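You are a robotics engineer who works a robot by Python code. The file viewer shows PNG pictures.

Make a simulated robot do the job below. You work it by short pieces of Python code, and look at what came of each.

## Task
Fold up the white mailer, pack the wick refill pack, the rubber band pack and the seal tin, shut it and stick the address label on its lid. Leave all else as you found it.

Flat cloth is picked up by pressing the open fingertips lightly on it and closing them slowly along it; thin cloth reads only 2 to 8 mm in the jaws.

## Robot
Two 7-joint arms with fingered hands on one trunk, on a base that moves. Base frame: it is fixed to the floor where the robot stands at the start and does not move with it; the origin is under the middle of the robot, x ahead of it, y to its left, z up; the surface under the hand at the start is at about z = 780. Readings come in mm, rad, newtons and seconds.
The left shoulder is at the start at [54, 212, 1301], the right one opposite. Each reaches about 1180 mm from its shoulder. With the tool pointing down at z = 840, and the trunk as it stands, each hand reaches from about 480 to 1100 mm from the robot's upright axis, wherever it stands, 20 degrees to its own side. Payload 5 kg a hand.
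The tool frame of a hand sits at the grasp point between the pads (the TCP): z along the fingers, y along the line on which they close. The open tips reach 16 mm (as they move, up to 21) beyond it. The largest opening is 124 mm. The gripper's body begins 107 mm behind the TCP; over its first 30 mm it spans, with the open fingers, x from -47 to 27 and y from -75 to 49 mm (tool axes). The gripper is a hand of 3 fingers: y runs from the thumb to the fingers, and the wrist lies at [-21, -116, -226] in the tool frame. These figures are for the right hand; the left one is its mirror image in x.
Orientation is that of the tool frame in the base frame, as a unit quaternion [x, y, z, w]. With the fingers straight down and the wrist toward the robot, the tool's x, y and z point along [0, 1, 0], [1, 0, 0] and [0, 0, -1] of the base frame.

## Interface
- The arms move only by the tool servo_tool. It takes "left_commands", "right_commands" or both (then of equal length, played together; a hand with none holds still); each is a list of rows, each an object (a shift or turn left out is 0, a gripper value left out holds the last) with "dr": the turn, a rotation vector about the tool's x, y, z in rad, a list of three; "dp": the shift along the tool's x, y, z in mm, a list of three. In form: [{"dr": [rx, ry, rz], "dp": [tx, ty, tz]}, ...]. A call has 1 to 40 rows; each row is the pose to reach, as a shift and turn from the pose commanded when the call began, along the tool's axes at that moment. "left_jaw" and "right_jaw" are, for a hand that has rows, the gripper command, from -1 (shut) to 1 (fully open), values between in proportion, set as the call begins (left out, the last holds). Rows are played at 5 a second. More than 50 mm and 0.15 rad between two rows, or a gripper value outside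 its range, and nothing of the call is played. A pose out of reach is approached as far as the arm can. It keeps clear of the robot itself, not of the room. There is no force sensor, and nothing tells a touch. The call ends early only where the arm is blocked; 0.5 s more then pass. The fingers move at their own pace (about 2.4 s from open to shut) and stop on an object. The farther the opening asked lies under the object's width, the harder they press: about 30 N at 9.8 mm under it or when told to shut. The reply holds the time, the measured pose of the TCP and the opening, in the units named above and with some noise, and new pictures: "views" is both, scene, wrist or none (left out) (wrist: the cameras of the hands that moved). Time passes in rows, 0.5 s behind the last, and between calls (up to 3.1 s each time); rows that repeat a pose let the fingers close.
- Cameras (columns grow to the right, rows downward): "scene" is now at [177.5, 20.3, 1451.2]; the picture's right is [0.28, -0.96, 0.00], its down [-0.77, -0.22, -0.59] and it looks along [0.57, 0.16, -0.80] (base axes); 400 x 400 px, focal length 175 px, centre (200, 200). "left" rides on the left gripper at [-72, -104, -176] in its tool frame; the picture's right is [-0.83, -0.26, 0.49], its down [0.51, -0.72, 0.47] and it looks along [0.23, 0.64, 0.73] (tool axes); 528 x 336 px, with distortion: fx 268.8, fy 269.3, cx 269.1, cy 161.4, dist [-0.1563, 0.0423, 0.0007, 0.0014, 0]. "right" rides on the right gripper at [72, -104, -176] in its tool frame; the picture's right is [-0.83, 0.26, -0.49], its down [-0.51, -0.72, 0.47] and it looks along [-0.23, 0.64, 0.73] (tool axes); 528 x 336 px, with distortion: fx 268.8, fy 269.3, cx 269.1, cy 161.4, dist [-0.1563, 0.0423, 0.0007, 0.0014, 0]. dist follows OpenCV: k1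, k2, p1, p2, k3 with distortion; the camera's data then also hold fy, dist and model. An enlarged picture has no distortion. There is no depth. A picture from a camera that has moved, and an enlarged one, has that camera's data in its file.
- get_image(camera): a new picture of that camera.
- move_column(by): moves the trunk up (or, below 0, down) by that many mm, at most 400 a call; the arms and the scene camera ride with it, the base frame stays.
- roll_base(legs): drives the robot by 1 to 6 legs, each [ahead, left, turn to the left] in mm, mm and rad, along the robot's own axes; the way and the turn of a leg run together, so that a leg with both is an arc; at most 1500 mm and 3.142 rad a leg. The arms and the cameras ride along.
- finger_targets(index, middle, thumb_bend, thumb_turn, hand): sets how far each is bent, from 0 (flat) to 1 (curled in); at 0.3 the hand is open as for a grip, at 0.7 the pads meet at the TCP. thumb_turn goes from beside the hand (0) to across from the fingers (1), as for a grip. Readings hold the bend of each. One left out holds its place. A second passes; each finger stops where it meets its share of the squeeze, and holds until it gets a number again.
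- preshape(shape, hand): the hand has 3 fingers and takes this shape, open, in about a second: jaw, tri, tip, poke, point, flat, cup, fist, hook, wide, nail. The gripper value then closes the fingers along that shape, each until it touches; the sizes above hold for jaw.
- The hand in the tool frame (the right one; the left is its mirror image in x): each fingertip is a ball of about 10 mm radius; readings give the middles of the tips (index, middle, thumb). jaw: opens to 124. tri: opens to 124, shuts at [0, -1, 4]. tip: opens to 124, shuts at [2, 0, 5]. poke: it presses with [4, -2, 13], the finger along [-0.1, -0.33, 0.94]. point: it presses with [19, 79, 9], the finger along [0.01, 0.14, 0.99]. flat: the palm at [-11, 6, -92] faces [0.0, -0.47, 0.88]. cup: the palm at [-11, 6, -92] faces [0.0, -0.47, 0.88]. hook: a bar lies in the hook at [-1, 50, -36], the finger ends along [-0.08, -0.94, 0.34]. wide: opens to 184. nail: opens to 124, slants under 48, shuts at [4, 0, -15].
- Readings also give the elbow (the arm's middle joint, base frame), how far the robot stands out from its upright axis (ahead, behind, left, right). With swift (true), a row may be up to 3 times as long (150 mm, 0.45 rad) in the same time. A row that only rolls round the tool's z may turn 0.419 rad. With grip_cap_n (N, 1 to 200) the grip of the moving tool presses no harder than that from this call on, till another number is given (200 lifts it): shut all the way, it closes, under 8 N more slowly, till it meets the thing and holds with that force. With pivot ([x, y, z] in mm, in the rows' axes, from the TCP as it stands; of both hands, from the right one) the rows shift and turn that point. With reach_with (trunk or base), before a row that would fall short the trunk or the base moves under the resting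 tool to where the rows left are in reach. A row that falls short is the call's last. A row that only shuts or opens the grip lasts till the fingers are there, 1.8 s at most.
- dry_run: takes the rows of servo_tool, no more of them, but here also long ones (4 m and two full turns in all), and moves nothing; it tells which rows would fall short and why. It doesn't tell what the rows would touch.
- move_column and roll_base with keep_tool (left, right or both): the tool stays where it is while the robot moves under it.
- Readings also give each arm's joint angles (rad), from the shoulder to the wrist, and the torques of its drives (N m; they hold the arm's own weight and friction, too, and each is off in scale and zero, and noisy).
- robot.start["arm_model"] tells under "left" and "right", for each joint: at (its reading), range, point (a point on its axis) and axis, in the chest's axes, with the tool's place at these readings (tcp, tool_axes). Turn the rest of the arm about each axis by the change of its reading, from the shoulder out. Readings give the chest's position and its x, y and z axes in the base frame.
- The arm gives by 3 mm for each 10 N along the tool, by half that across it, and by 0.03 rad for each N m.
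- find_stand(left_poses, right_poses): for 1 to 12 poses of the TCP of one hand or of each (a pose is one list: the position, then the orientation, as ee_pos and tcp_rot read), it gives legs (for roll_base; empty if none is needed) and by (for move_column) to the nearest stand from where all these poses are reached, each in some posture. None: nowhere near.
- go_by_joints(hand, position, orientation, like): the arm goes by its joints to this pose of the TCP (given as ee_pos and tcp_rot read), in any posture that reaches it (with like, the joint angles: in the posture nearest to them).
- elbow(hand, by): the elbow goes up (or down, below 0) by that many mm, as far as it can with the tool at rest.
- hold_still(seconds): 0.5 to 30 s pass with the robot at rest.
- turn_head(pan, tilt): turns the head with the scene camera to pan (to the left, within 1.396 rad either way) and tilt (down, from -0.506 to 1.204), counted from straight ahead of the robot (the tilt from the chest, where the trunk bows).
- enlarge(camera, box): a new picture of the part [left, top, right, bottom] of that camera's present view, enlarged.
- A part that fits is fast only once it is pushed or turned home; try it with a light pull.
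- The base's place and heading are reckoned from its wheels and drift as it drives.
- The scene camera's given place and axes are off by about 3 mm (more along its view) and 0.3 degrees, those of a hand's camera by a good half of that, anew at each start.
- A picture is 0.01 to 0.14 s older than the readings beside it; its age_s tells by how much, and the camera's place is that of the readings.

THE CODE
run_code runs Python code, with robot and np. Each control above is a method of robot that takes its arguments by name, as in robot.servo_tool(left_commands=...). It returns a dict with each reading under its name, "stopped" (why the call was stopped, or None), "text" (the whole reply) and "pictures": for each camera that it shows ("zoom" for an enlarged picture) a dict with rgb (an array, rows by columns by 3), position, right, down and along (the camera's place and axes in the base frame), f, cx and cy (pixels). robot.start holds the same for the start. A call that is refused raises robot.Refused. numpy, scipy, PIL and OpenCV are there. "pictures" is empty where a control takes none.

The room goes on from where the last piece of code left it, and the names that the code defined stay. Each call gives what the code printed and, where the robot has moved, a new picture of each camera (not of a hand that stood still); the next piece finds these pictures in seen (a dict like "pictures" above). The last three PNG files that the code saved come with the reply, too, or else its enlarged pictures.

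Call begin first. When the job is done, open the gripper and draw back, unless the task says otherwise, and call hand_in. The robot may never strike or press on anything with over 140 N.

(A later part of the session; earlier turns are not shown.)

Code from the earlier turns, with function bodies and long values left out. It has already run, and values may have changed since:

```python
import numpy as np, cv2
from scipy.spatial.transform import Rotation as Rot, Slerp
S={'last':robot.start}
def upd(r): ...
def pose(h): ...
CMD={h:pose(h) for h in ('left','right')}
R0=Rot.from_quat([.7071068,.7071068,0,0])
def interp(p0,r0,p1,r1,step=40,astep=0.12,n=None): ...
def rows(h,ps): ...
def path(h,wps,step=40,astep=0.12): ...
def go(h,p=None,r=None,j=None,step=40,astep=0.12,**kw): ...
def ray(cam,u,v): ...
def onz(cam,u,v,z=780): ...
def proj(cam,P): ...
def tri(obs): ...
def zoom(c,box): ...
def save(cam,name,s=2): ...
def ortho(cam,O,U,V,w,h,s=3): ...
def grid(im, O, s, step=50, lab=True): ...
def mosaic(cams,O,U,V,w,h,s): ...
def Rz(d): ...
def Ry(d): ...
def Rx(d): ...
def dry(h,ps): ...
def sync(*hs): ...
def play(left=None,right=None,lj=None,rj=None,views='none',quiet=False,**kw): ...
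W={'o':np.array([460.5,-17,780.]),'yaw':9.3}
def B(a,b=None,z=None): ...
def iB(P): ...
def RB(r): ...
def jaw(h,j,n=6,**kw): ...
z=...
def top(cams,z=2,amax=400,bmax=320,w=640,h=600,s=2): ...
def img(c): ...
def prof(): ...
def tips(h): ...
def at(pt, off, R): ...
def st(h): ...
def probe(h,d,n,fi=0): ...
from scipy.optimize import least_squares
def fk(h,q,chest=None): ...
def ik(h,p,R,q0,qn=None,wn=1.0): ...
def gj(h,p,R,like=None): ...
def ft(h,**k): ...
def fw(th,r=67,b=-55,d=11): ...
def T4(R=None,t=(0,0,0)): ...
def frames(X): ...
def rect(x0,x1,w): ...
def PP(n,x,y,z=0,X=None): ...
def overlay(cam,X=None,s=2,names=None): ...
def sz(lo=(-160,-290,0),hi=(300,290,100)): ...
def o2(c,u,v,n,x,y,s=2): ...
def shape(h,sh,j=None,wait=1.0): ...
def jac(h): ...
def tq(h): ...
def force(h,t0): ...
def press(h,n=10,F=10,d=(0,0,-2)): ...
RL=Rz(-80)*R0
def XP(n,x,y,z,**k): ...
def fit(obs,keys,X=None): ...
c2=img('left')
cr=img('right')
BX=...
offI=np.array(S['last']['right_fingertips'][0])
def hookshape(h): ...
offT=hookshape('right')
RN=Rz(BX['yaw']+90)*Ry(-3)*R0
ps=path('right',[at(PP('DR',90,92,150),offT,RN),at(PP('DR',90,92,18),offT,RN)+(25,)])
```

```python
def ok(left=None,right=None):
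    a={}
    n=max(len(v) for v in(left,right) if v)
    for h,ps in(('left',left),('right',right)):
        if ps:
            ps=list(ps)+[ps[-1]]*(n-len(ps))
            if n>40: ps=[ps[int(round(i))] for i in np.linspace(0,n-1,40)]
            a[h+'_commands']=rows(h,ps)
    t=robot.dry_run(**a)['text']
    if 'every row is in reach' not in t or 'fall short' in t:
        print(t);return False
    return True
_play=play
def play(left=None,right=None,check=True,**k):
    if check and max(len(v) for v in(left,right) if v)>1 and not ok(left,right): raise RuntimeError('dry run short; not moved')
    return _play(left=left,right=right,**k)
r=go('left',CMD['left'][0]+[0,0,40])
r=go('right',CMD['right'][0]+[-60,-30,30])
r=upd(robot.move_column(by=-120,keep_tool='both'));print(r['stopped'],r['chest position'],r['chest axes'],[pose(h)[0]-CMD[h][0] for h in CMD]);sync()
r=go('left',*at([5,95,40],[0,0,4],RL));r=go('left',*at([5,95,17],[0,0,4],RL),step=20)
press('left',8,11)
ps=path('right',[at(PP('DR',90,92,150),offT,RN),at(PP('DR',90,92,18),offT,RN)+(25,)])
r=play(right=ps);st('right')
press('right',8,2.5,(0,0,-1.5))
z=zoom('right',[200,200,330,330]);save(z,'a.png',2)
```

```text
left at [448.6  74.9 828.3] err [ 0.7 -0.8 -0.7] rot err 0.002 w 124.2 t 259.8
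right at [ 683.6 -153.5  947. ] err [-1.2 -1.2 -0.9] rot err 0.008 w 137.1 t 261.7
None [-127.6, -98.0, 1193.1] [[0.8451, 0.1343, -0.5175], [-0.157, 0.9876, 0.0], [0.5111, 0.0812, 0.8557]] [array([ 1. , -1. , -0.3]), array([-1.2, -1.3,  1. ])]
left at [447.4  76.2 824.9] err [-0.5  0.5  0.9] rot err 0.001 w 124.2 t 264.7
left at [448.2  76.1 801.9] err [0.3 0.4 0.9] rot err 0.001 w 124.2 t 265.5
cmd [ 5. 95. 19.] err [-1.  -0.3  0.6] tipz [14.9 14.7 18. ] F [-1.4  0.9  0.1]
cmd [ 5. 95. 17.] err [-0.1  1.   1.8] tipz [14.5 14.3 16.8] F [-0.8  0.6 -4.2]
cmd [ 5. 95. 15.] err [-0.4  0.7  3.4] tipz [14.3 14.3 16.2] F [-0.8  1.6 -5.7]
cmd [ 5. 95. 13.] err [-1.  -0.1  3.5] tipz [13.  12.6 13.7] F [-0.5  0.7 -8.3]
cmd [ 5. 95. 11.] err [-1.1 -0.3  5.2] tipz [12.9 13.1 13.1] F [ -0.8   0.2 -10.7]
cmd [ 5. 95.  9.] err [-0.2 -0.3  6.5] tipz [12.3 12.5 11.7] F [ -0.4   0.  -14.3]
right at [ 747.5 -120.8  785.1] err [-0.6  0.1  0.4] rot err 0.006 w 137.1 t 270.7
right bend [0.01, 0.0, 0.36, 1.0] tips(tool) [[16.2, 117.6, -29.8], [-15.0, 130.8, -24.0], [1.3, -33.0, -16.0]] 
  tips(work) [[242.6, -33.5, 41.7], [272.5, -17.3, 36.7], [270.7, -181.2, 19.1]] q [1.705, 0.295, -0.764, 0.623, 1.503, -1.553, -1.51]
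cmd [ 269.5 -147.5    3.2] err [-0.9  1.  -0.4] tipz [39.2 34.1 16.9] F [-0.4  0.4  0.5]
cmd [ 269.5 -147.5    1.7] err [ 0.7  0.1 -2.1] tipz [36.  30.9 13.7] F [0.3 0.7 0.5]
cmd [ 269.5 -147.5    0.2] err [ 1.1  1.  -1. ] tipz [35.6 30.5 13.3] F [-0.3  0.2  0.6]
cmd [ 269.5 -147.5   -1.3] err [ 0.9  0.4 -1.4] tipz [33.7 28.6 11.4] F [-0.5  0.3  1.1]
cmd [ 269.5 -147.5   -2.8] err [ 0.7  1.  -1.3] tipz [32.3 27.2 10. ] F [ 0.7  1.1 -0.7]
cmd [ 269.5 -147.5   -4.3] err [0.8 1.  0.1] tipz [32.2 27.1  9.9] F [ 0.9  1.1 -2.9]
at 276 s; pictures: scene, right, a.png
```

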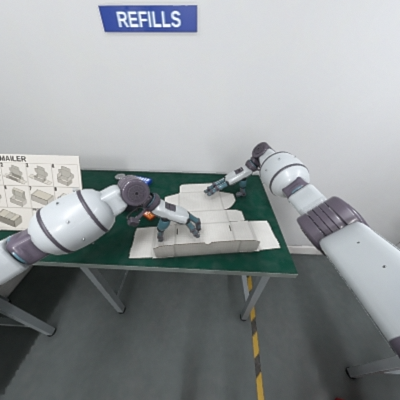

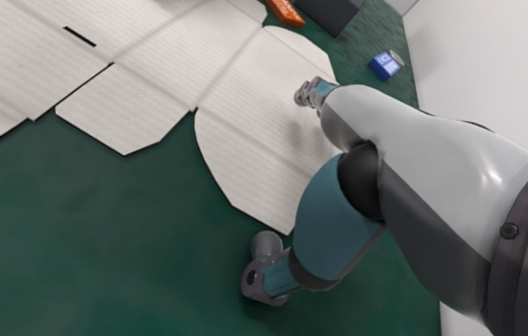

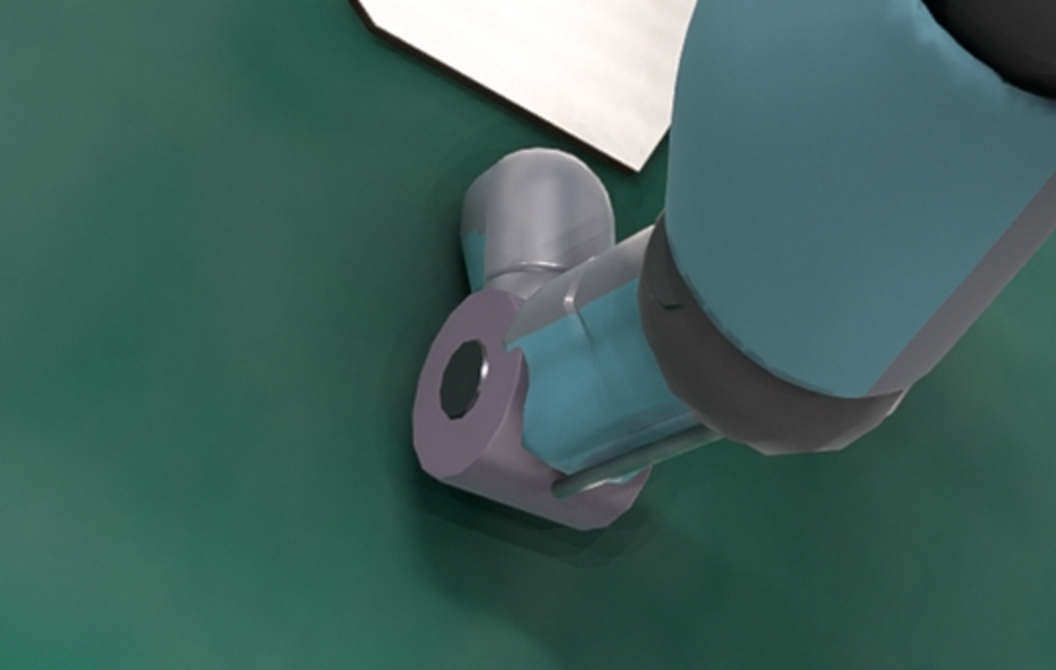

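```python
def rel(h,d,step=40,**k):
    return go(h,CMD[h][0]+Rz(W['yaw']).apply(d),step=step,**k)
ims=[]
dirb=Rz(BX['yaw']).apply([0,1,0])
for d in (14,4,4,4):
    t0=tq('right');rel('right',dirb*d,step=3);print(force('right',t0),tips('right')[2])
    ims.append(cv2.resize(zoom('right',[180,170,340,310])['rgb'],(528,462)))
save(np.vstack([np.hstack(ims[:2]),np.hstack(ims[2:])]),'a.png',1)
```

```text
right at [ 745.8 -106.7  776.2] err [1.2 0.6 0.5] rot err 0.005 w 137.8 t 279.1
[-1.   1.7 -0.1] [ 271.3 -167.    10.3]
right at [ 745.2 -104.4  778. ] err [ 1.6 -1.   2.3] rot err 0.002 w 140.3 t 279.8
[-0.5  3.5 -0.4] [ 270.5 -167.5   12.2]
right at [ 745.6 -103.   777.4] err [ 3.  -3.4  1.7] rot err 0.005 w 142.5 t 280.5
[-0.2  2.4 -0.6] [ 271.3 -168.6   11.8]
right at [743.7 -98.6 777.1] err [ 2.1 -2.9  1.4] rot err 0.005 w 144.0 t 281.3
[ 0.   1.7 -1.9] [ 271.2 -164.5   10.8]
at 281 s; pictures: scene, right, a.png
```

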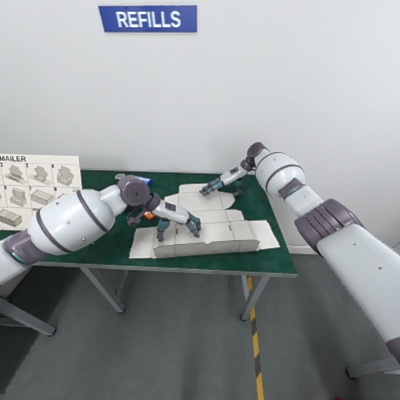

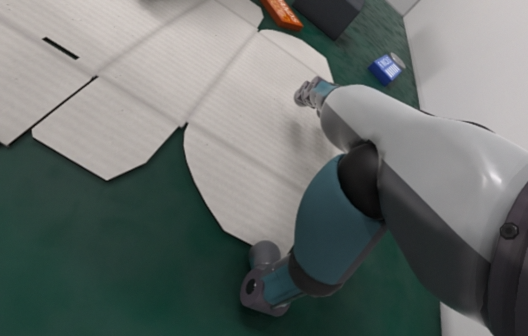

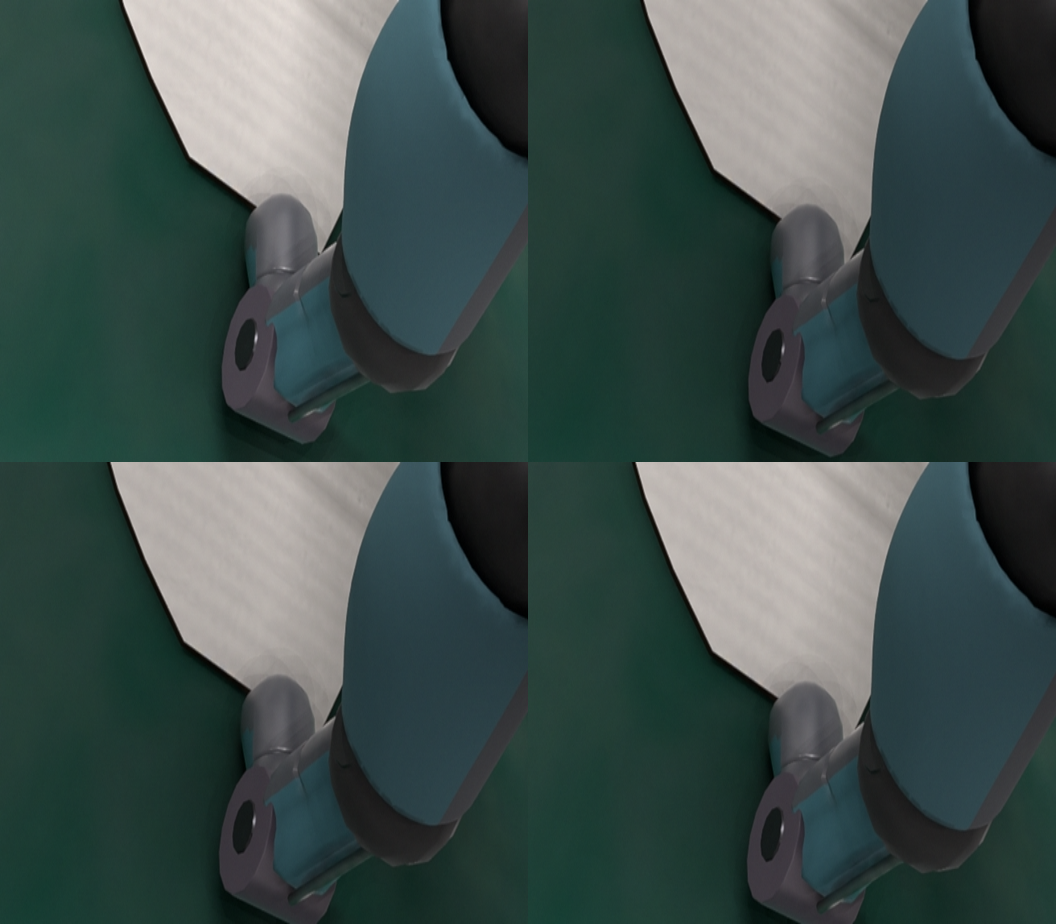

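```python
ims=[]
for d in (6,6,8):
    t0=tq('right');rel('right',[0,0,d],step=2);print(force('right',t0),tips('right')[2])
    ims.append(cv2.resize(zoom('right',[120,110,340,330])['rgb'],(528,528)))
save(np.hstack(ims),'a.png',1)
```

```text
right at [744.7 -97.  779.4] err [ 3.1 -1.3 -2.3] rot err 0.005 w 143.4 t 284.4
[-0.6 -3.1  7.1] [ 272.4 -163.9   12. ]
right at [743.  -97.2 786.1] err [ 1.4 -1.5 -1.6] rot err 0.005 w 142.9 t 285.4
[-0.4  0.7 -0.9] [ 271.1 -161.8   19.2]
right at [743.  -98.1 793.6] err [ 1.4 -2.4 -2.1] rot err 0.004 w 142.1 t 286.7
[ 0.7 -2.1  1.2] [ 269.7 -162.2   27.1]
at 287 s; pictures: scene, right, a.png
```

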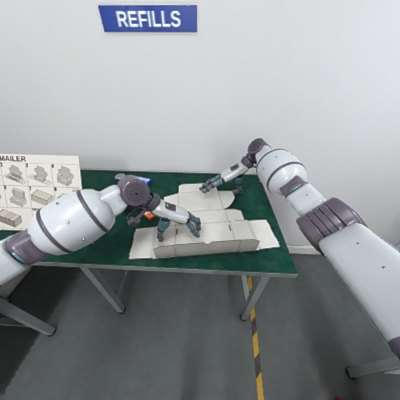

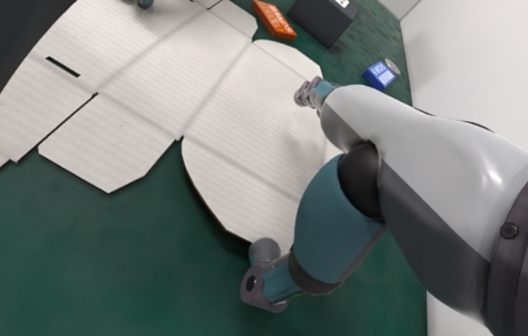

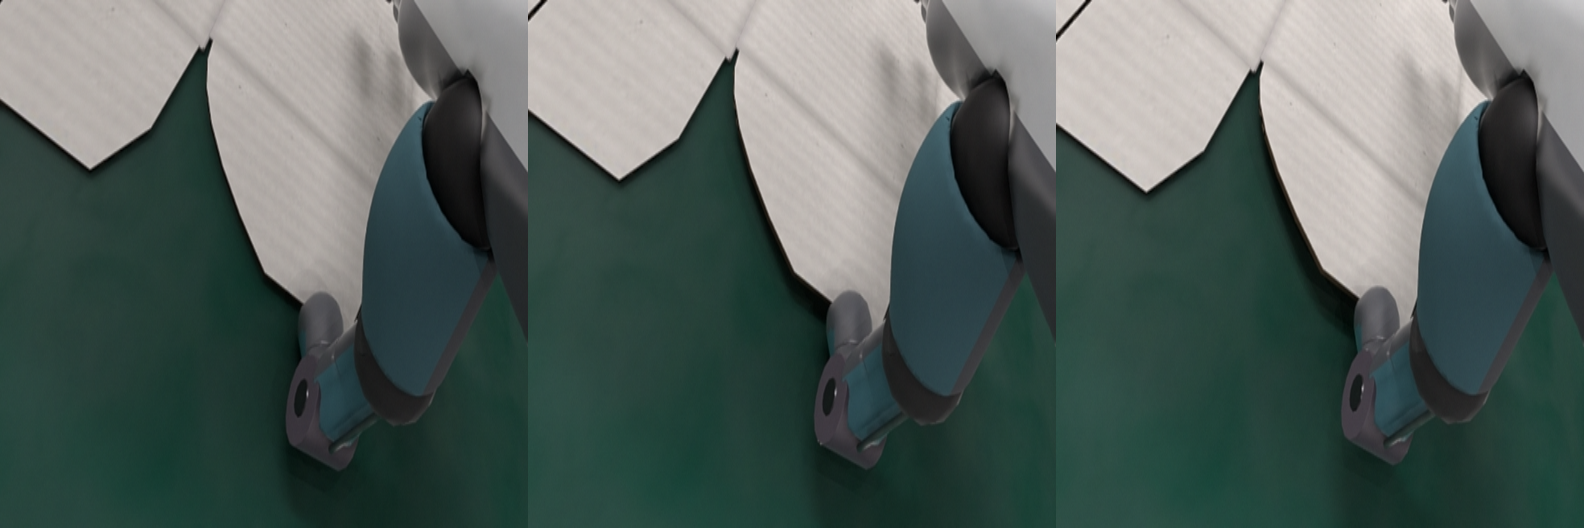

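```python
cr=img('right');cl=img('left')
save(overlay(cr,{**BX,'DR':15}),'a.png',1);save(overlay(cl),'b.png',1);st('right')
```

```text
right bend [0.01, 0.0, 0.36, 1.0] tips(tool) [[16.2, 117.6, -29.8], [-15.0, 130.8, -24.0], [1.8, -37.2, -15.6]] 
  tips(work) [[241.8, -10.3, 50.0], [271.7, 5.9, 44.9], [269.7, -162.2, 27.1]] q [1.702, 0.278, -0.754, 0.661, 1.484, -1.552, -1.463]
at 289 s; pictures: a.png, b.png
```

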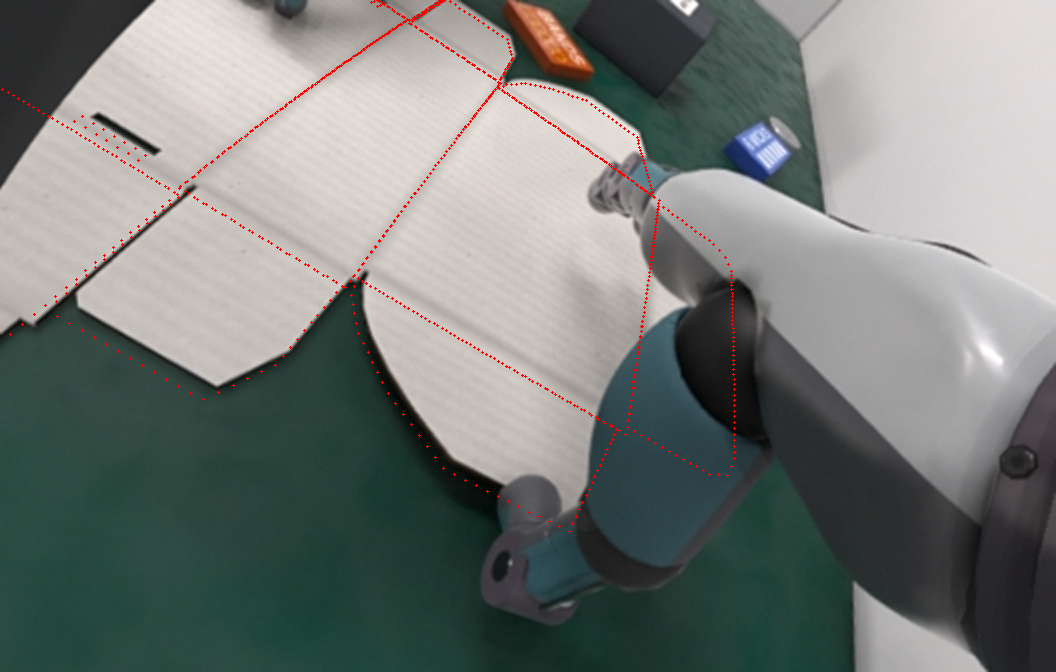

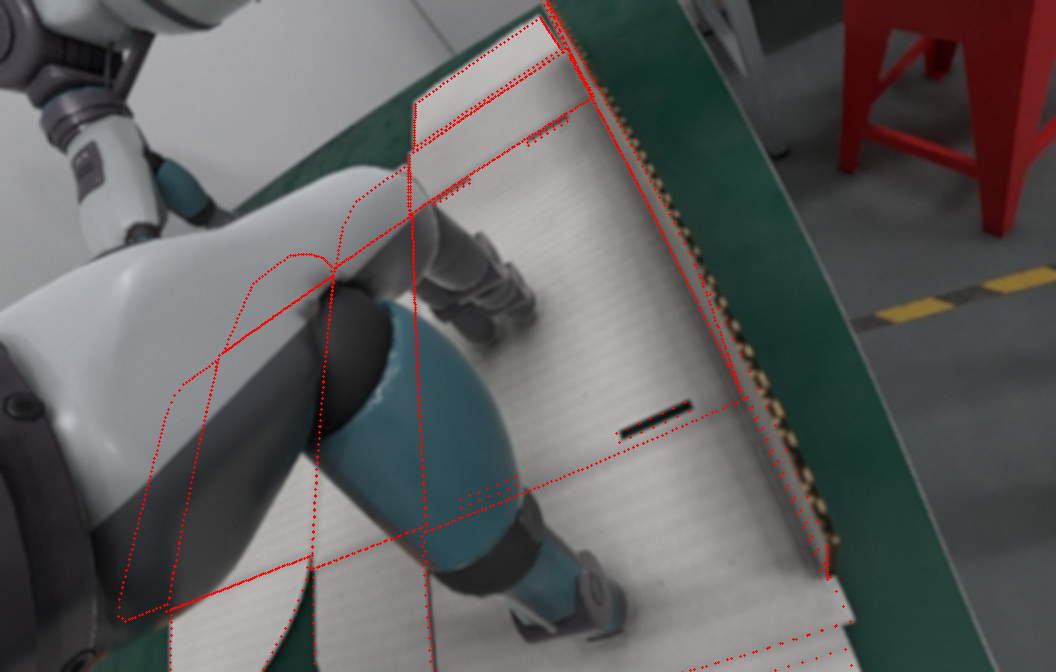

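```python
offC=offT+[0,4,7]
def lidpose(K,D=34):
    L=min(.5*K,16);X={**BX,'K':K,'L':L,'DR':D}
    Rr=Rz(BX['yaw'])*Ry(-(K+L)*.9)*Rz(90)*Ry(-3)*R0
    return at(PP('DR',69,92,0,X),offC,Rr)
print(lidpose(0)[0]-CMD['right'][0])
ps=path('right',[lidpose(0)],4)+[lidpose(K) for K in np.arange(1.5,25,1.5)]
r=play(right=ps);st('right')
save(overlay(img('right'),{**BX,'K':24,'L':12,'DR':34}),'a.png',1)
```

```text
[-0.6  2.4 16.4]
right at [ 699.9 -104.6  890.4] err [ 0.8 -0.5 -2.2] rot err 0.004 w 136.7 t 295.4
right bend [0.01, 0.0, 0.37, 1.0] tips(tool) [[16.2, 117.6, -29.8], [-15.0, 130.8, -24.0], [3.0, -33.7, -15.8]] 
  tips(work) [[181.8, -11.1, 132.3], [209.6, 4.8, 144.8], [217.6, -158.9, 120.5]] q [1.431, 0.581, -0.644, 1.504, 1.384, -1.21, -1.342]
at 295 s; pictures: scene, right, a.png
```

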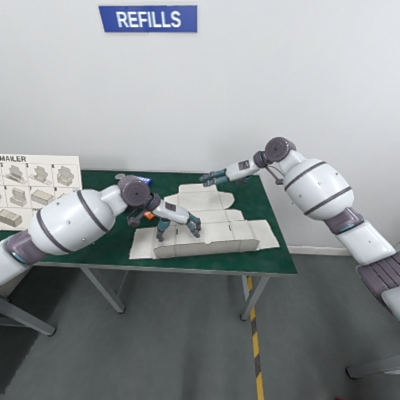

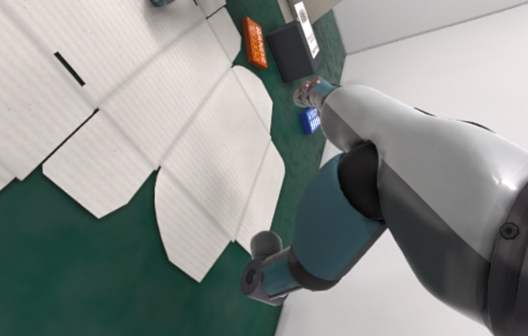

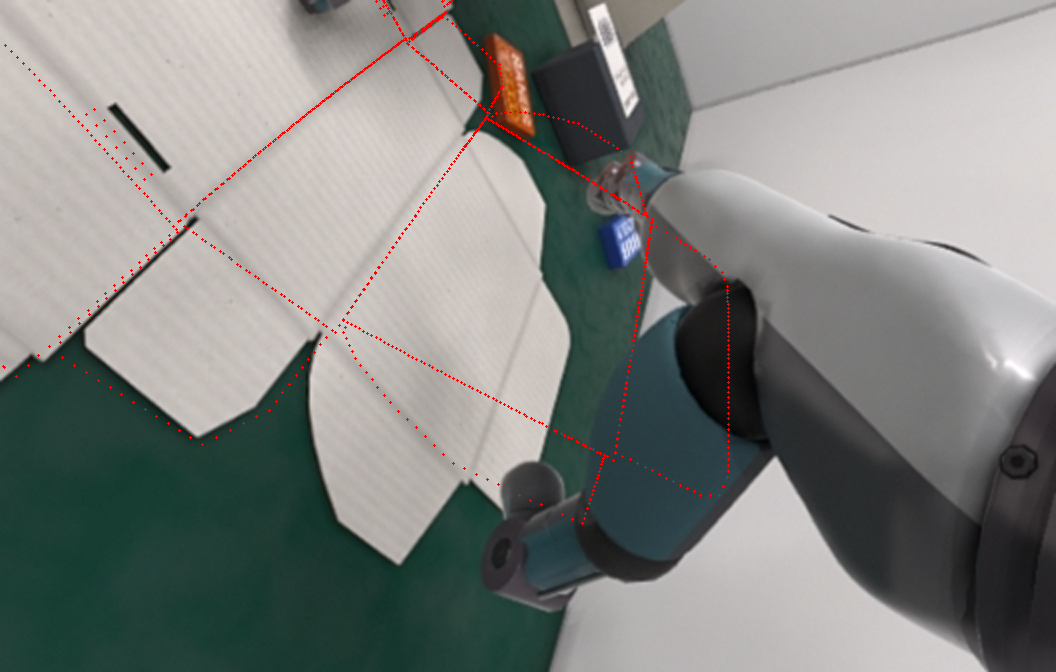

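```python
r=go('left',CMD['left'][0]+[0,0,150])
r=go('right',B(100,-260,200),RB(Rz(60)*R0))
shape('right','nail',-.3)
V=[]
def still(): upd(robot.hold_still(seconds=.5))
for (pr,yr),(pl,yl) in [(([100,-260,200],60),([0,270,200],-30)),(([150,-200,160],20),([130,230,170],-10)),(([0,-270,150],0),([0,250,160],0)),(([200,-240,230],-10),([100,150,220],-60)),(([80,-150,200],70),([60,260,250],-20))]:
    play(left=path('left',[(B(pl),RB(Rz(yl)*R0))]),right=path('right',[(B(pr),RB(Rz(yr)*R0))]),quiet=True);still()
    V+=[('left',img('left')),('right',img('right'))]
play(left=path('left',[(B(-20,300,300),RB(R0))]),right=path('right',[(B(-20,-330,300),RB(R0))]),quiet=True);still()
V+=[('scene',sz((-100,-290,0),(380,290,0)))]
save(np.vstack([np.hstack([V[i][1]['rgb'] for i in r_]) for r_ in([0,2,4],[6,8,1],[3,5,7])]),'a.png',1)
save(overlay(V[-1][1]),'b.png',1)
```

```text
left at [448.2  76.  938.7] err [ 0.3  0.3 -0.3] rot err 0.001 w 118.9 t 298.7
right at [ 600.8 -260.2  978.8] err [ 1.8 -0.9 -1.2] rot err 0.005 w 136.7 t 301.1
right nail [0.66, 0.93, 0.47, 1.0] [[4.6, 31.8, -15.4], [-12.2, -4.0, -56.9], [3.1, -32.3, -17.0]]
at 322 s; pictures: scene, right, left, a.png, b.png
```

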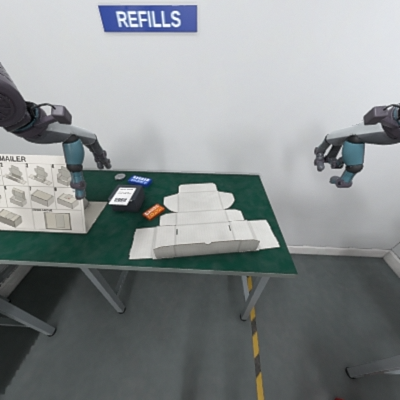

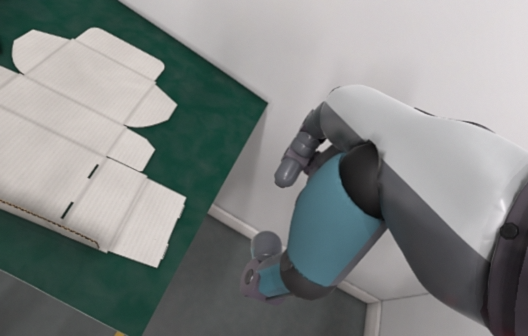

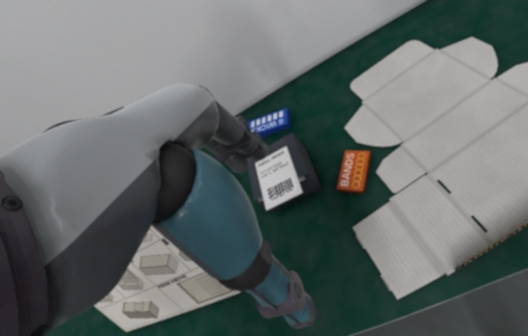

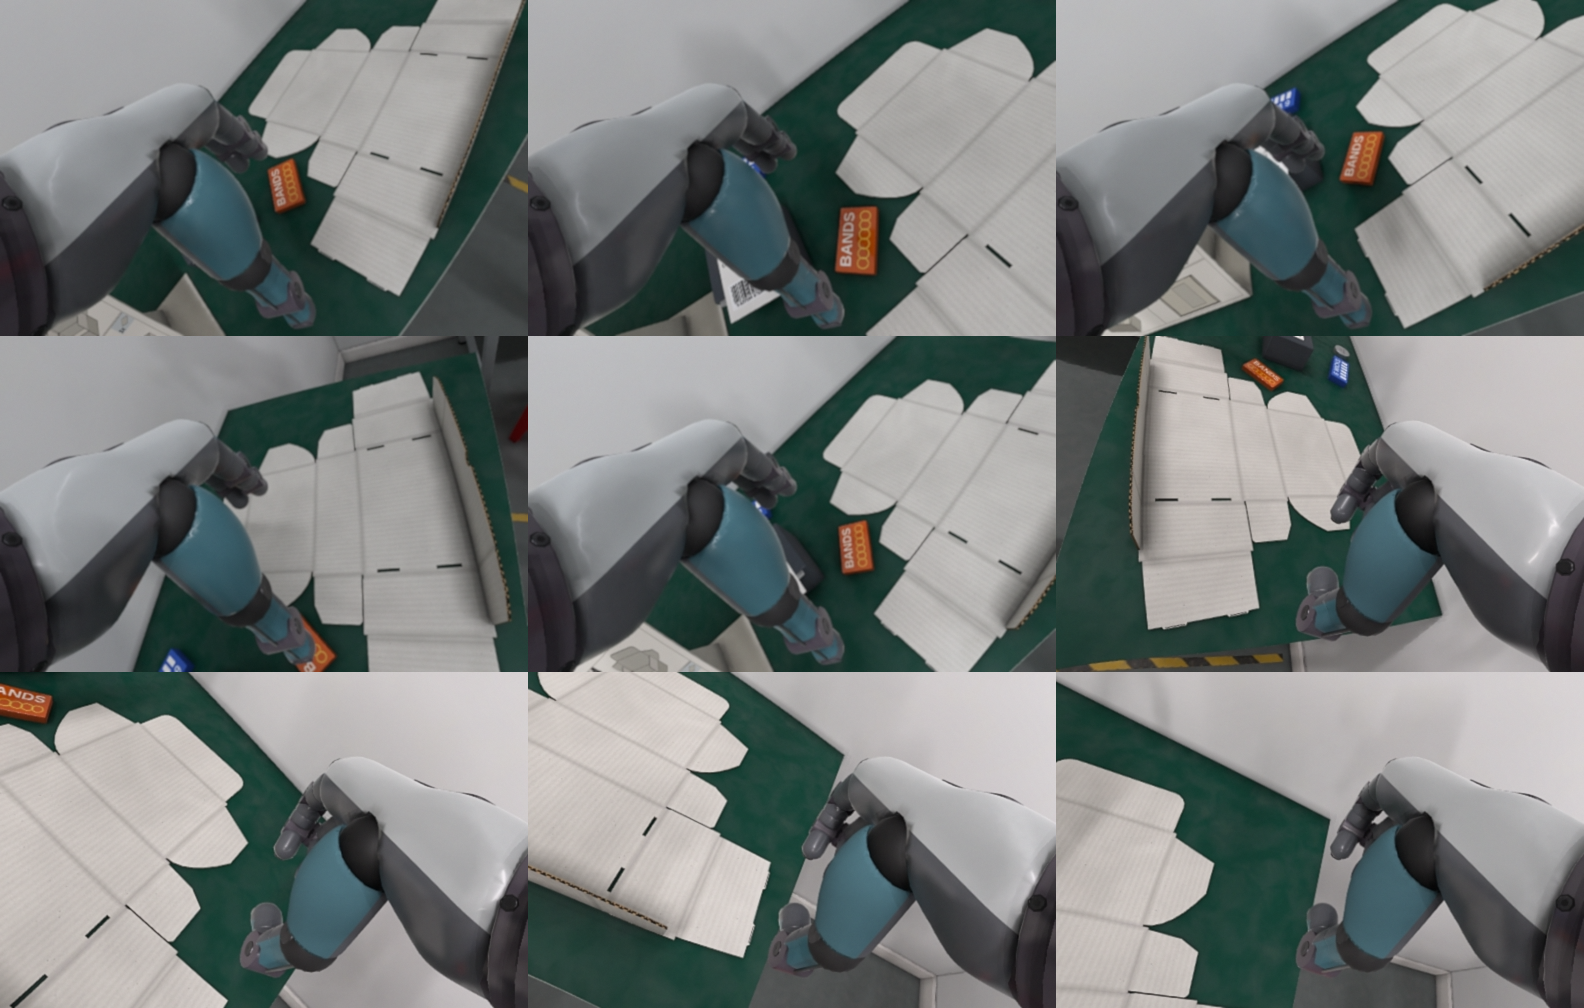

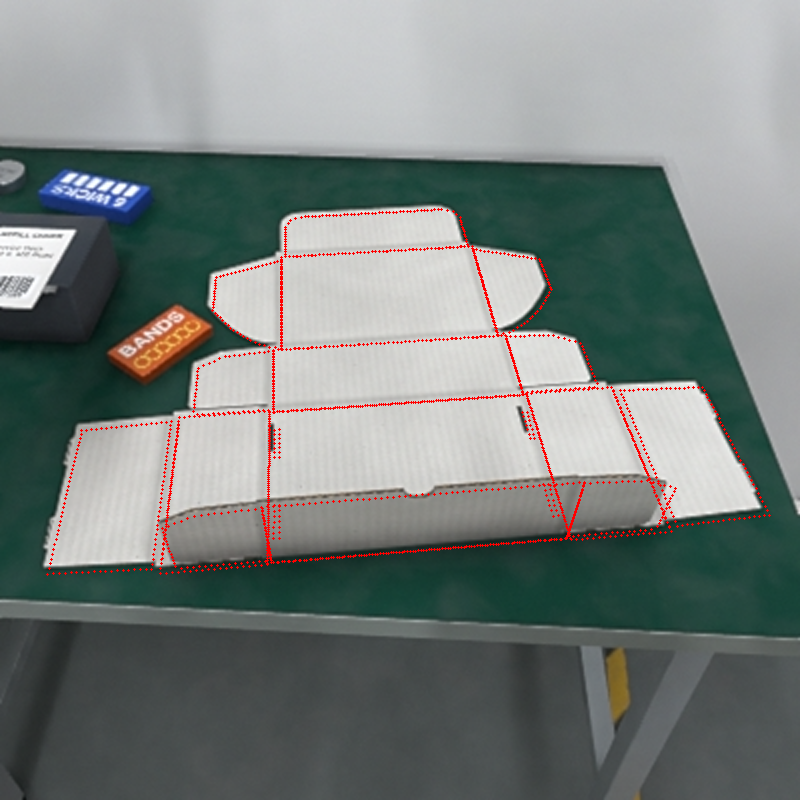

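```python
from scipy.ndimage import map_coordinates
CAL={k:np.zeros(6) for k in('left','right','scene')}
MOUNT={}
def corr(cam,name,v=None,ref=None):
    v=CAL[name] if v is None else v
    A=np.stack([cam['right'],cam['down'],cam['along']],1);Ar=A if ref is None else ref
    Rr=Rot.from_rotvec(Ar@v[3:]/1000).as_matrix();A2=Rr@A
    return {**cam,'position':np.array(cam['position'])+Ar@v[:3],'right':A2[:,0],'down':A2[:,1],'along':A2[:,2]}
SEG=[('T',(73.5,-75),(73.5,75),(1,0)),('T',(8,100.5),(50,100.5),(0,1)),('T',(8,-100.5),(50,-100.5),(0,-1)),
 ('DL',(69,-67),(69,-111),(1,0)),('DR',(69,67),(69,111),(1,0)),('KL',(70,-12),(70,-57),(1,0)),('KR',(70,12),(70,57),(1,0))]
for s in 'LR':
    SEG+=[('I'+s,(76,-20),(76,20),(1,0)),('I'+s,(8,71.2),(70,68.7),(0,1)),('I'+s,(8,-71.2),(70,-68.7),(0,-1))]
def samples(cam,X,rng=6,segs=None):
    im=np.asarray(cam['rgb']).astype(float);out=[];H,Wd=im.shape[:2];F=frames(X)
    for n,u,v,nn in segs or SEG:
        u,v=np.array(u,float),np.array(v,float)
        for k in np.linspace(0,1,7):
            l=u+(v-u)*k;f=lambda q:B((F[n]@np.r_[q,0.8,1])[:3])
            P=[f(l),f(l+(v-u)*.02),f(l+np.array(nn))]
            d=P[0]-cam['position']
            if d@cam['along']<.62*np.linalg.norm(d):continue
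            a,b,c=proj(cam,P);t=(b-a)/np.linalg.norm(b-a);N=np.array([-t[1],t[0]]);N*=np.sign(N@(c-a))
            ss=np.arange(-rng-2,rng+2.01,.25);q=a+ss[:,None]*N
            if q.min()<1 or q[:,0].max()>Wd-2 or q[:,1].max()>H-2:continue
            c3=np.stack([map_coordinates(im[...,i],[q[:,1],q[:,0]],order=1) for i in range(3)],1)
            if c3[0,0]<110 or c3[-1,0]>60 or c3[-1,1]<c3[-1,0]+8:continue
            g=c3[:,0];th=(g[0]+g[-1])/2;i=np.argmax(g<th);s0=ss[i-1]+.25*(g[i-1]-th)/(g[i-1]-g[i])
            out.append((n,l,a+s0*N,N))
    return out
def calib(V,X,keys,cams=True,its=3):
    X=dict(X);names=list(CAL)
    for it in range(its):
        SM=[samples(corr(c,n),X,6 if it==0 else 4) for n,c in V]
        def f(v):
            X.update(zip(keys,map(float,v)));F=frames(X);res=[]
            for (n,c),sm in zip(V,SM):
                if not sm:continue
                cc=corr(c,n,v[len(keys)+6*names.index(n):][:6] if cams else None)
                q=proj(cc,[B((F[p]@np.r_[l,.8,1])[:3]) for p,l,_,_ in sm])
                res+=[(q[i]-s[2])@s[3]/0.7 for i,s in enumerate(sm)]
            if cams: res+=list(v[len(keys):]/np.r_[[1.7]*3,[3]*3,[1.7]*3,[3]*3,[3,3,5],[5]*3]*2)
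            return np.array(res)
        v0=np.r_[[X[k] for k in keys],np.concatenate([CAL[n] for n in names]) if cams else []]
        s=least_squares(f,v0,loss='soft_l1');r_=f(s.x)
        if cams:
            for i,n in enumerate(names):CAL[n]=s.x[len(keys)+6*i:][:6]
    print({k:round(X[k],1) for k in keys},[len(x) for x in SM],'rms',np.sqrt(np.mean(r_**2)).round(2));return X
BX=calib(V,BX,['a','b','yaw','DR']);print(CAL)
save(overlay(corr(V[-1][1],'scene')),'b.png',1);save(overlay(corr(V[1][1],'right')),'a.png',1);save(overlay(corr(V[6][1],'left')),'c.png',1)
```

```text
{'a': 10.1, 'b': -6.3, 'yaw': 5.5, 'DR': -0.3} [75, 63, 48, 50, 52, 45, 46, 28, 73, 40, 91] rms 0.72
{'left': array([ 0.9,  1.7,  1. , -4.2, -0.2, -0.3]), 'right': array([-0.4,  1.2, -1.3, -0.9, -0.3, -3.1]), 'scene': array([ 0.7,  2.2, -2. , -3. ,  0.9, -5.3])}
at 322 s; pictures: b.png, a.png, c.png
```

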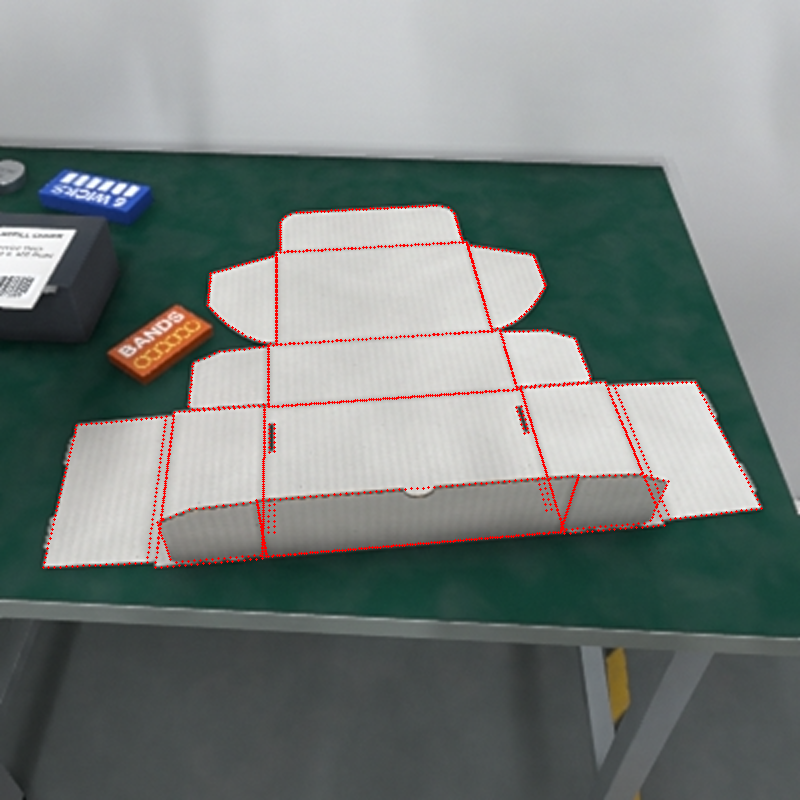

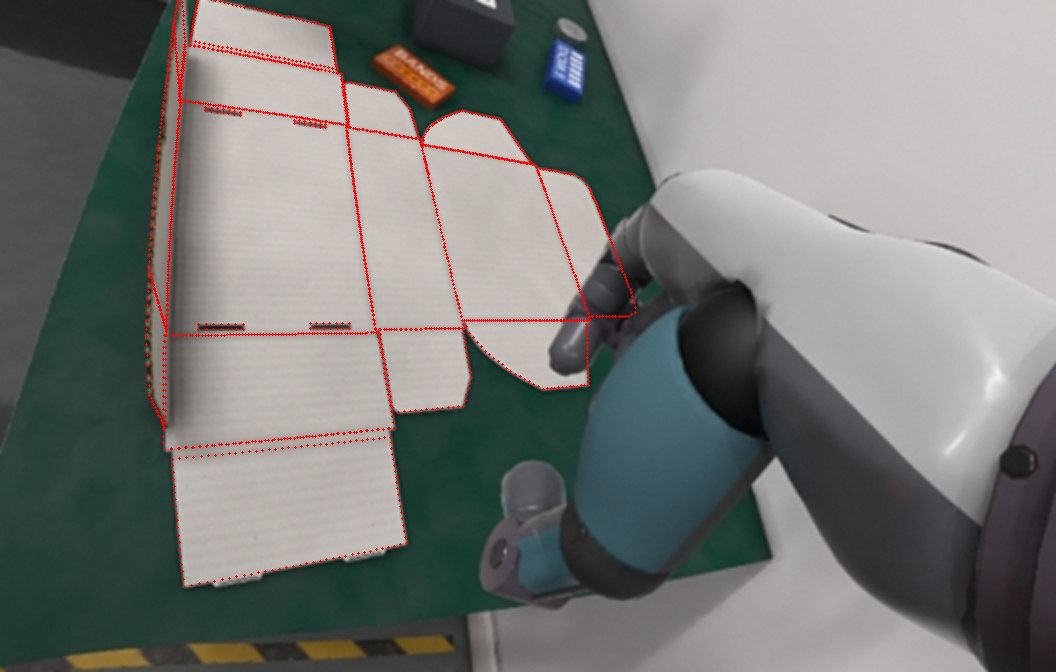

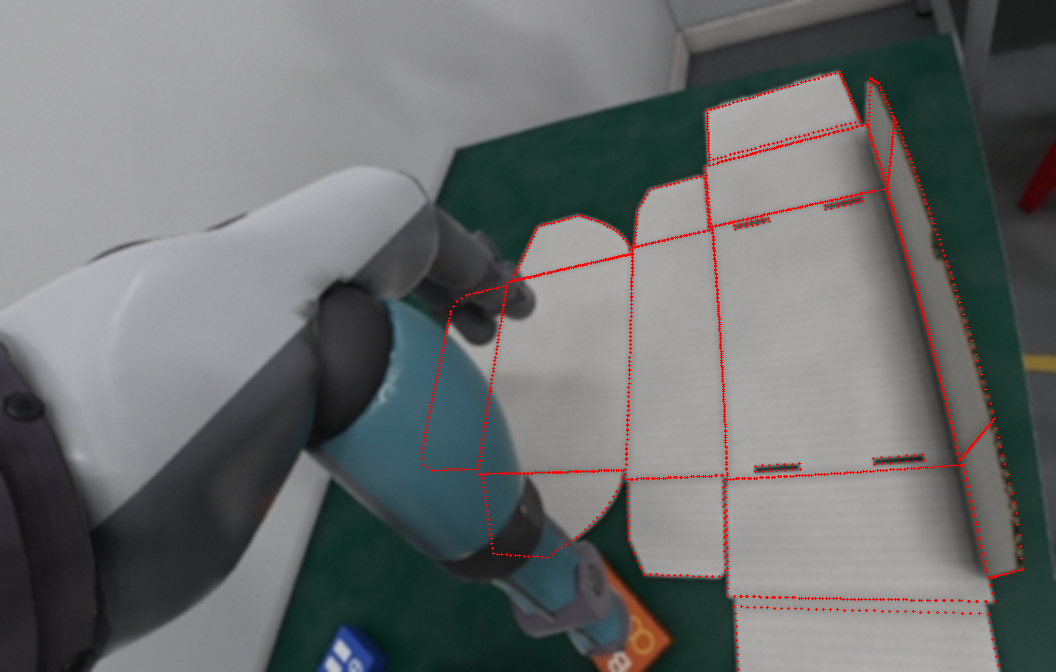

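```python
def img(c): return corr(robot.get_image(camera=c)['pictures'][c],c)
def zoom(c,box): return corr(robot.enlarge(camera=c,box=[int(x) for x in box])['pictures']['zoom'],c)
BX.update(F=86.5,DR=0)
def holdL(p=(5,95),F=12,R=None):
    R=R or RL
    play(left=path('left',[at([p[0],p[1],130],[0,0,4],R),at([p[0],p[1],17],[0,0,4],R)+(25,)]));rel('left',[0,0,-4],quiet=True)
    press('left',8,F-4)
holdL()
shape('right','nail',-.3);ft('right',thumb_bend=0.1,thumb_turn=0.15);upd(robot.hold_still(seconds=3));st('right')
offI=np.array(S['last']['right_fingertips'][0])
RN=Rz(BX['yaw']+5)*R0
ps=path('right',[at(PP('T',92,-30,150),offI,RN),at(PP('T',92,-30,20),offI,RN)+(25,)])
print(dry('right',ps))
```

```text
left at [446.4  76.4 800.3] err [-1.5  0.7 -0.7] rot err 0.005 w 119.0 t 325.7
cmd [ 5. 95. 15.] err [-0.2  0.1  1.9] tipz [13.1 14.  14.3] F [ 1.2 -2.  -2.6]
cmd [ 5. 95. 13.] err [-0.3  0.1  3.6] tipz [13.1 14.1 13.7] F [ 0.8 -2.  -6.4]
cmd [ 5. 95. 11.] err [-0.5 -0.2  5.5] tipz [13.4 12.6 13. ] F [ 0.  -1.6 -9.4]
right nail [0.66, 0.93, 0.47, 1.0] [[3.0, 32.0, -13.7], [-13.2, -4.1, -55.4], [2.4, -32.9, -16.6]]
right bend [0.66, 0.93, 0.09, 0.36] tips(tool) [[3.0, 32.0, -13.7], [-13.2, -4.1, -55.4], [110.6, -76.8, -56.1]] 
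  tips(work) [[13.4, -326.5, 313.0], [-22.7, -342.8, 354.7], [-95.4, -219.0, 355.7]] q [1.422, 1.136, -0.421, 2.196, 1.136, -1.682, 0.737]
every row is in reach
right fingertips at the last pose, as now bent (base frame): [[855.0, 48.0, 800.0], [826.0, 20.0, 842.0], [716.0, 113.0, 843.0]]
at 336 s; pictures: scene, right, left
```

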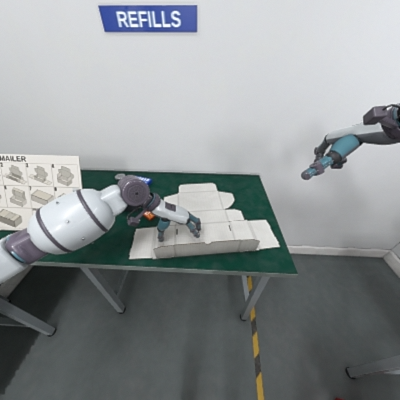

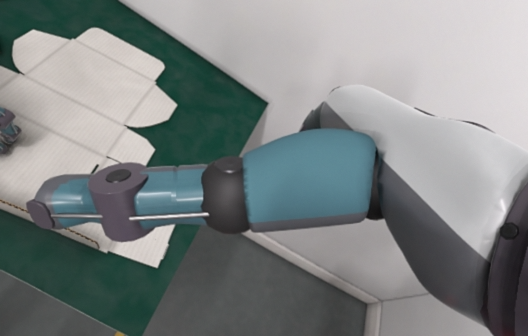

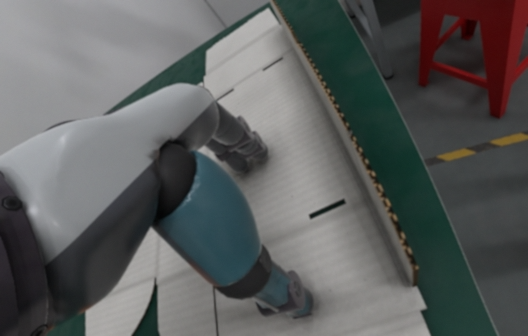

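```python
upd(robot.hold_still(seconds=3));st('right')
r=play(right=ps);rel('right',[0,0,-5],step=5)
press('right',8,2.0,(0,0,-1.5));st('right')
dira=Rz(BX['yaw']).apply([1,0,0])
t0=tq('right')
for d in (10,3,3,3):
    rel('right',-dira*d,step=3,quiet=True);print(force('right',t0),tips('right')[0],S['last']['right_fingertips'][0],PP('T',73.5,-30))
save(sz((300,-60,0),(420,100,100)),'a.png',2)
```

```text
right bend [0.66, 0.93, 0.04, 0.16] tips(tool) [[3.0, 32.0, -13.7], [-13.2, -4.1, -55.4], [127.7, -64.9, -82.2]] 
  tips(work) [[13.5, -326.4, 312.9], [-22.5, -342.8, 354.6], [-83.8, -202.2, 381.7]] q [1.421, 1.136, -0.421, 2.196, 1.136, -1.682, 0.737]
right at [826.7  33.8 786.2] err [ 2.3  0.7 -1.1] rot err 0.003 w 155.5 t 346.0
right at [826.4  33.2 781.1] err [ 2.   0.1 -1.2] rot err 0.003 w 155.5 t 346.7
cmd [369.7  -7.8   0.8] err [ 1.7  1.  -1.2] tipz [13.3 55.  81.8] F [ 0.8  1.4 -0.5]
cmd [369.7  -7.8  -0.7] err [ 2.7  1.  -0.3] tipz [12.7 54.4 81.2] F [ 1.4  1.8 -1.5]
cmd [369.7  -7.8  -2.2] err [ 2.2 -0.5 -0.5] tipz [11.  52.7 79.5] F [ 2.9  1.8 -1.5]
cmd [369.7  -7.8  -3.7] err [2.1 0.2 0.6] tipz [10.6 52.3 79.1] F [-0.7  0.7 -0.9]
cmd [369.7  -7.8  -5.2] err [1.7 0.3 1.7] tipz [11.2 51.9 78.7] F [-2.3  0.7 -3.6]
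right bend [0.66, 0.93, 0.04, 0.16] tips(tool) [[2.9, 32.2, -14.7], [-13.2, -4.1, -55.4], [127.7, -64.9, -82.2]] 
  tips(work) [[402.5, 1.2, 11.2], [369.8, -21.3, 51.9], [284.3, 106.2, 78.7]] q [1.655, 0.15, -0.904, 0.853, 0.621, -1.047, 0.374]
[ 0.3 -0.3 -0.1] [393.3   2.2  10.6] [2.9, 32.2, -14.7] [382.2  -0.8   1. ]
[ 1.2  0.  -1.3] [390.    2.   11.1] [2.9, 32.2, -14.7] [382.2  -0.8   1. ]
[ 1.2 -0.6 -1.4] [386.3   0.6  11.6] [2.9, 32.2, -14.7] [382.2  -0.8   1. ]
[-0.7 -1.1 -1.5] [385.1   0.5  11.2] [2.6, 33.4, -15.2] [382.2  -0.8   1. ]
at 354 s; pictures: scene, right, a.png
```

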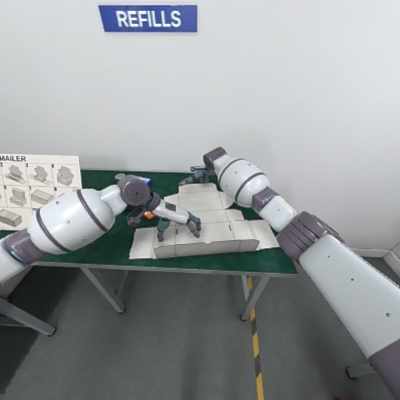

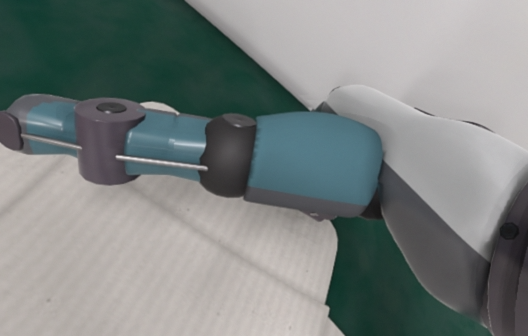

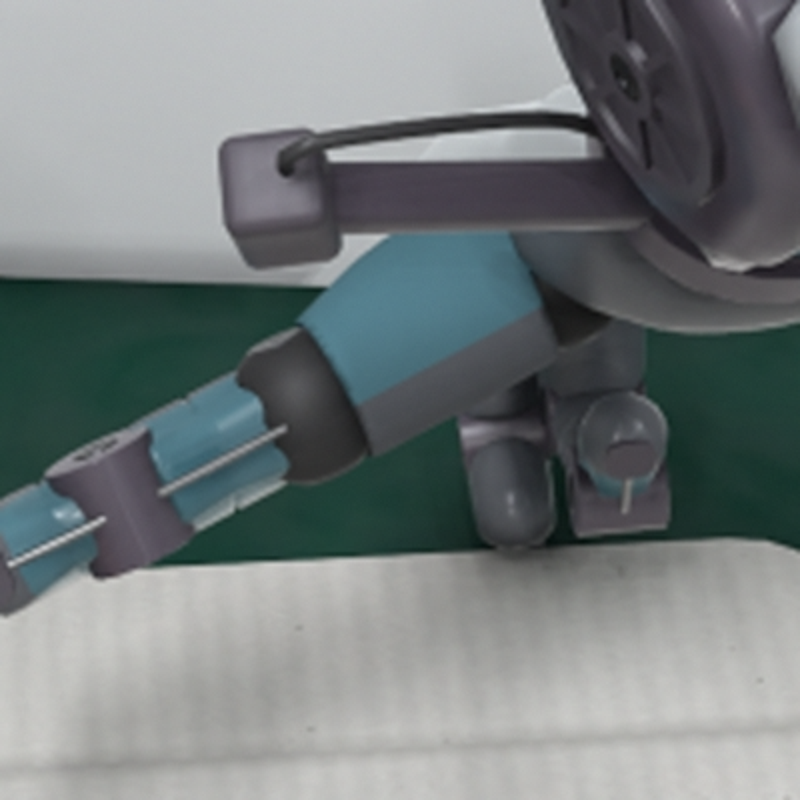

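```python
offC=offI+[0,-3,9.5]
def tuckpose(T,pre=7):
    return at(XP('T',73.5-pre,-30,-1.5,T=T),offC,Rz(BX['yaw']+5)*Ry(-.6*T)*R0)
print(iB(tuckpose(0)[0])-iB(CMD['right'][0]))
p,q=CMD['right'];p2=tuckpose(0)[0].copy();p2[2]=p[2]
t0=tq('right');play(right=interp(p,q,p2,q,n=3));print(force('right',t0),S['last']['right_fingertips'][0])
ims=[]
play(right=[tuckpose(T) for T in np.arange(0,21,2)]);print(S['last']['right_fingertips'][0]);ims.append(sz((280,-80,0),(420,100,100))['rgb'])
play(right=[tuckpose(T) for T in np.arange(22,45,2)]);print(S['last']['right_fingertips'][0]);ims.append(sz((280,-80,0),(420,100,100))['rgb'])
save(np.hstack(ims),'a.png',1.6)
```

```text
[-3.5 -0.1  0.5]
right at [805.   29.1 776.6] err [2.4 1.5 1.8] rot err 0.004 w 158.1 t 356.9
[-3.1  1.1 -0.6] [2.7, 34.8, -14.9]
right at [802.6  28.1 792. ] err [ 2.   0.8 -0.2] rot err 0.005 w 159.5 t 359.5
[3.0, 37.4, -13.2]
right at [791.1  25.4 809.3] err [ 1.   0.6 -0.2] rot err 0.003 w 155.7 t 362.6
[3.2, 31.9, -14.5]
at 363 s; pictures: scene, right, a.png
```

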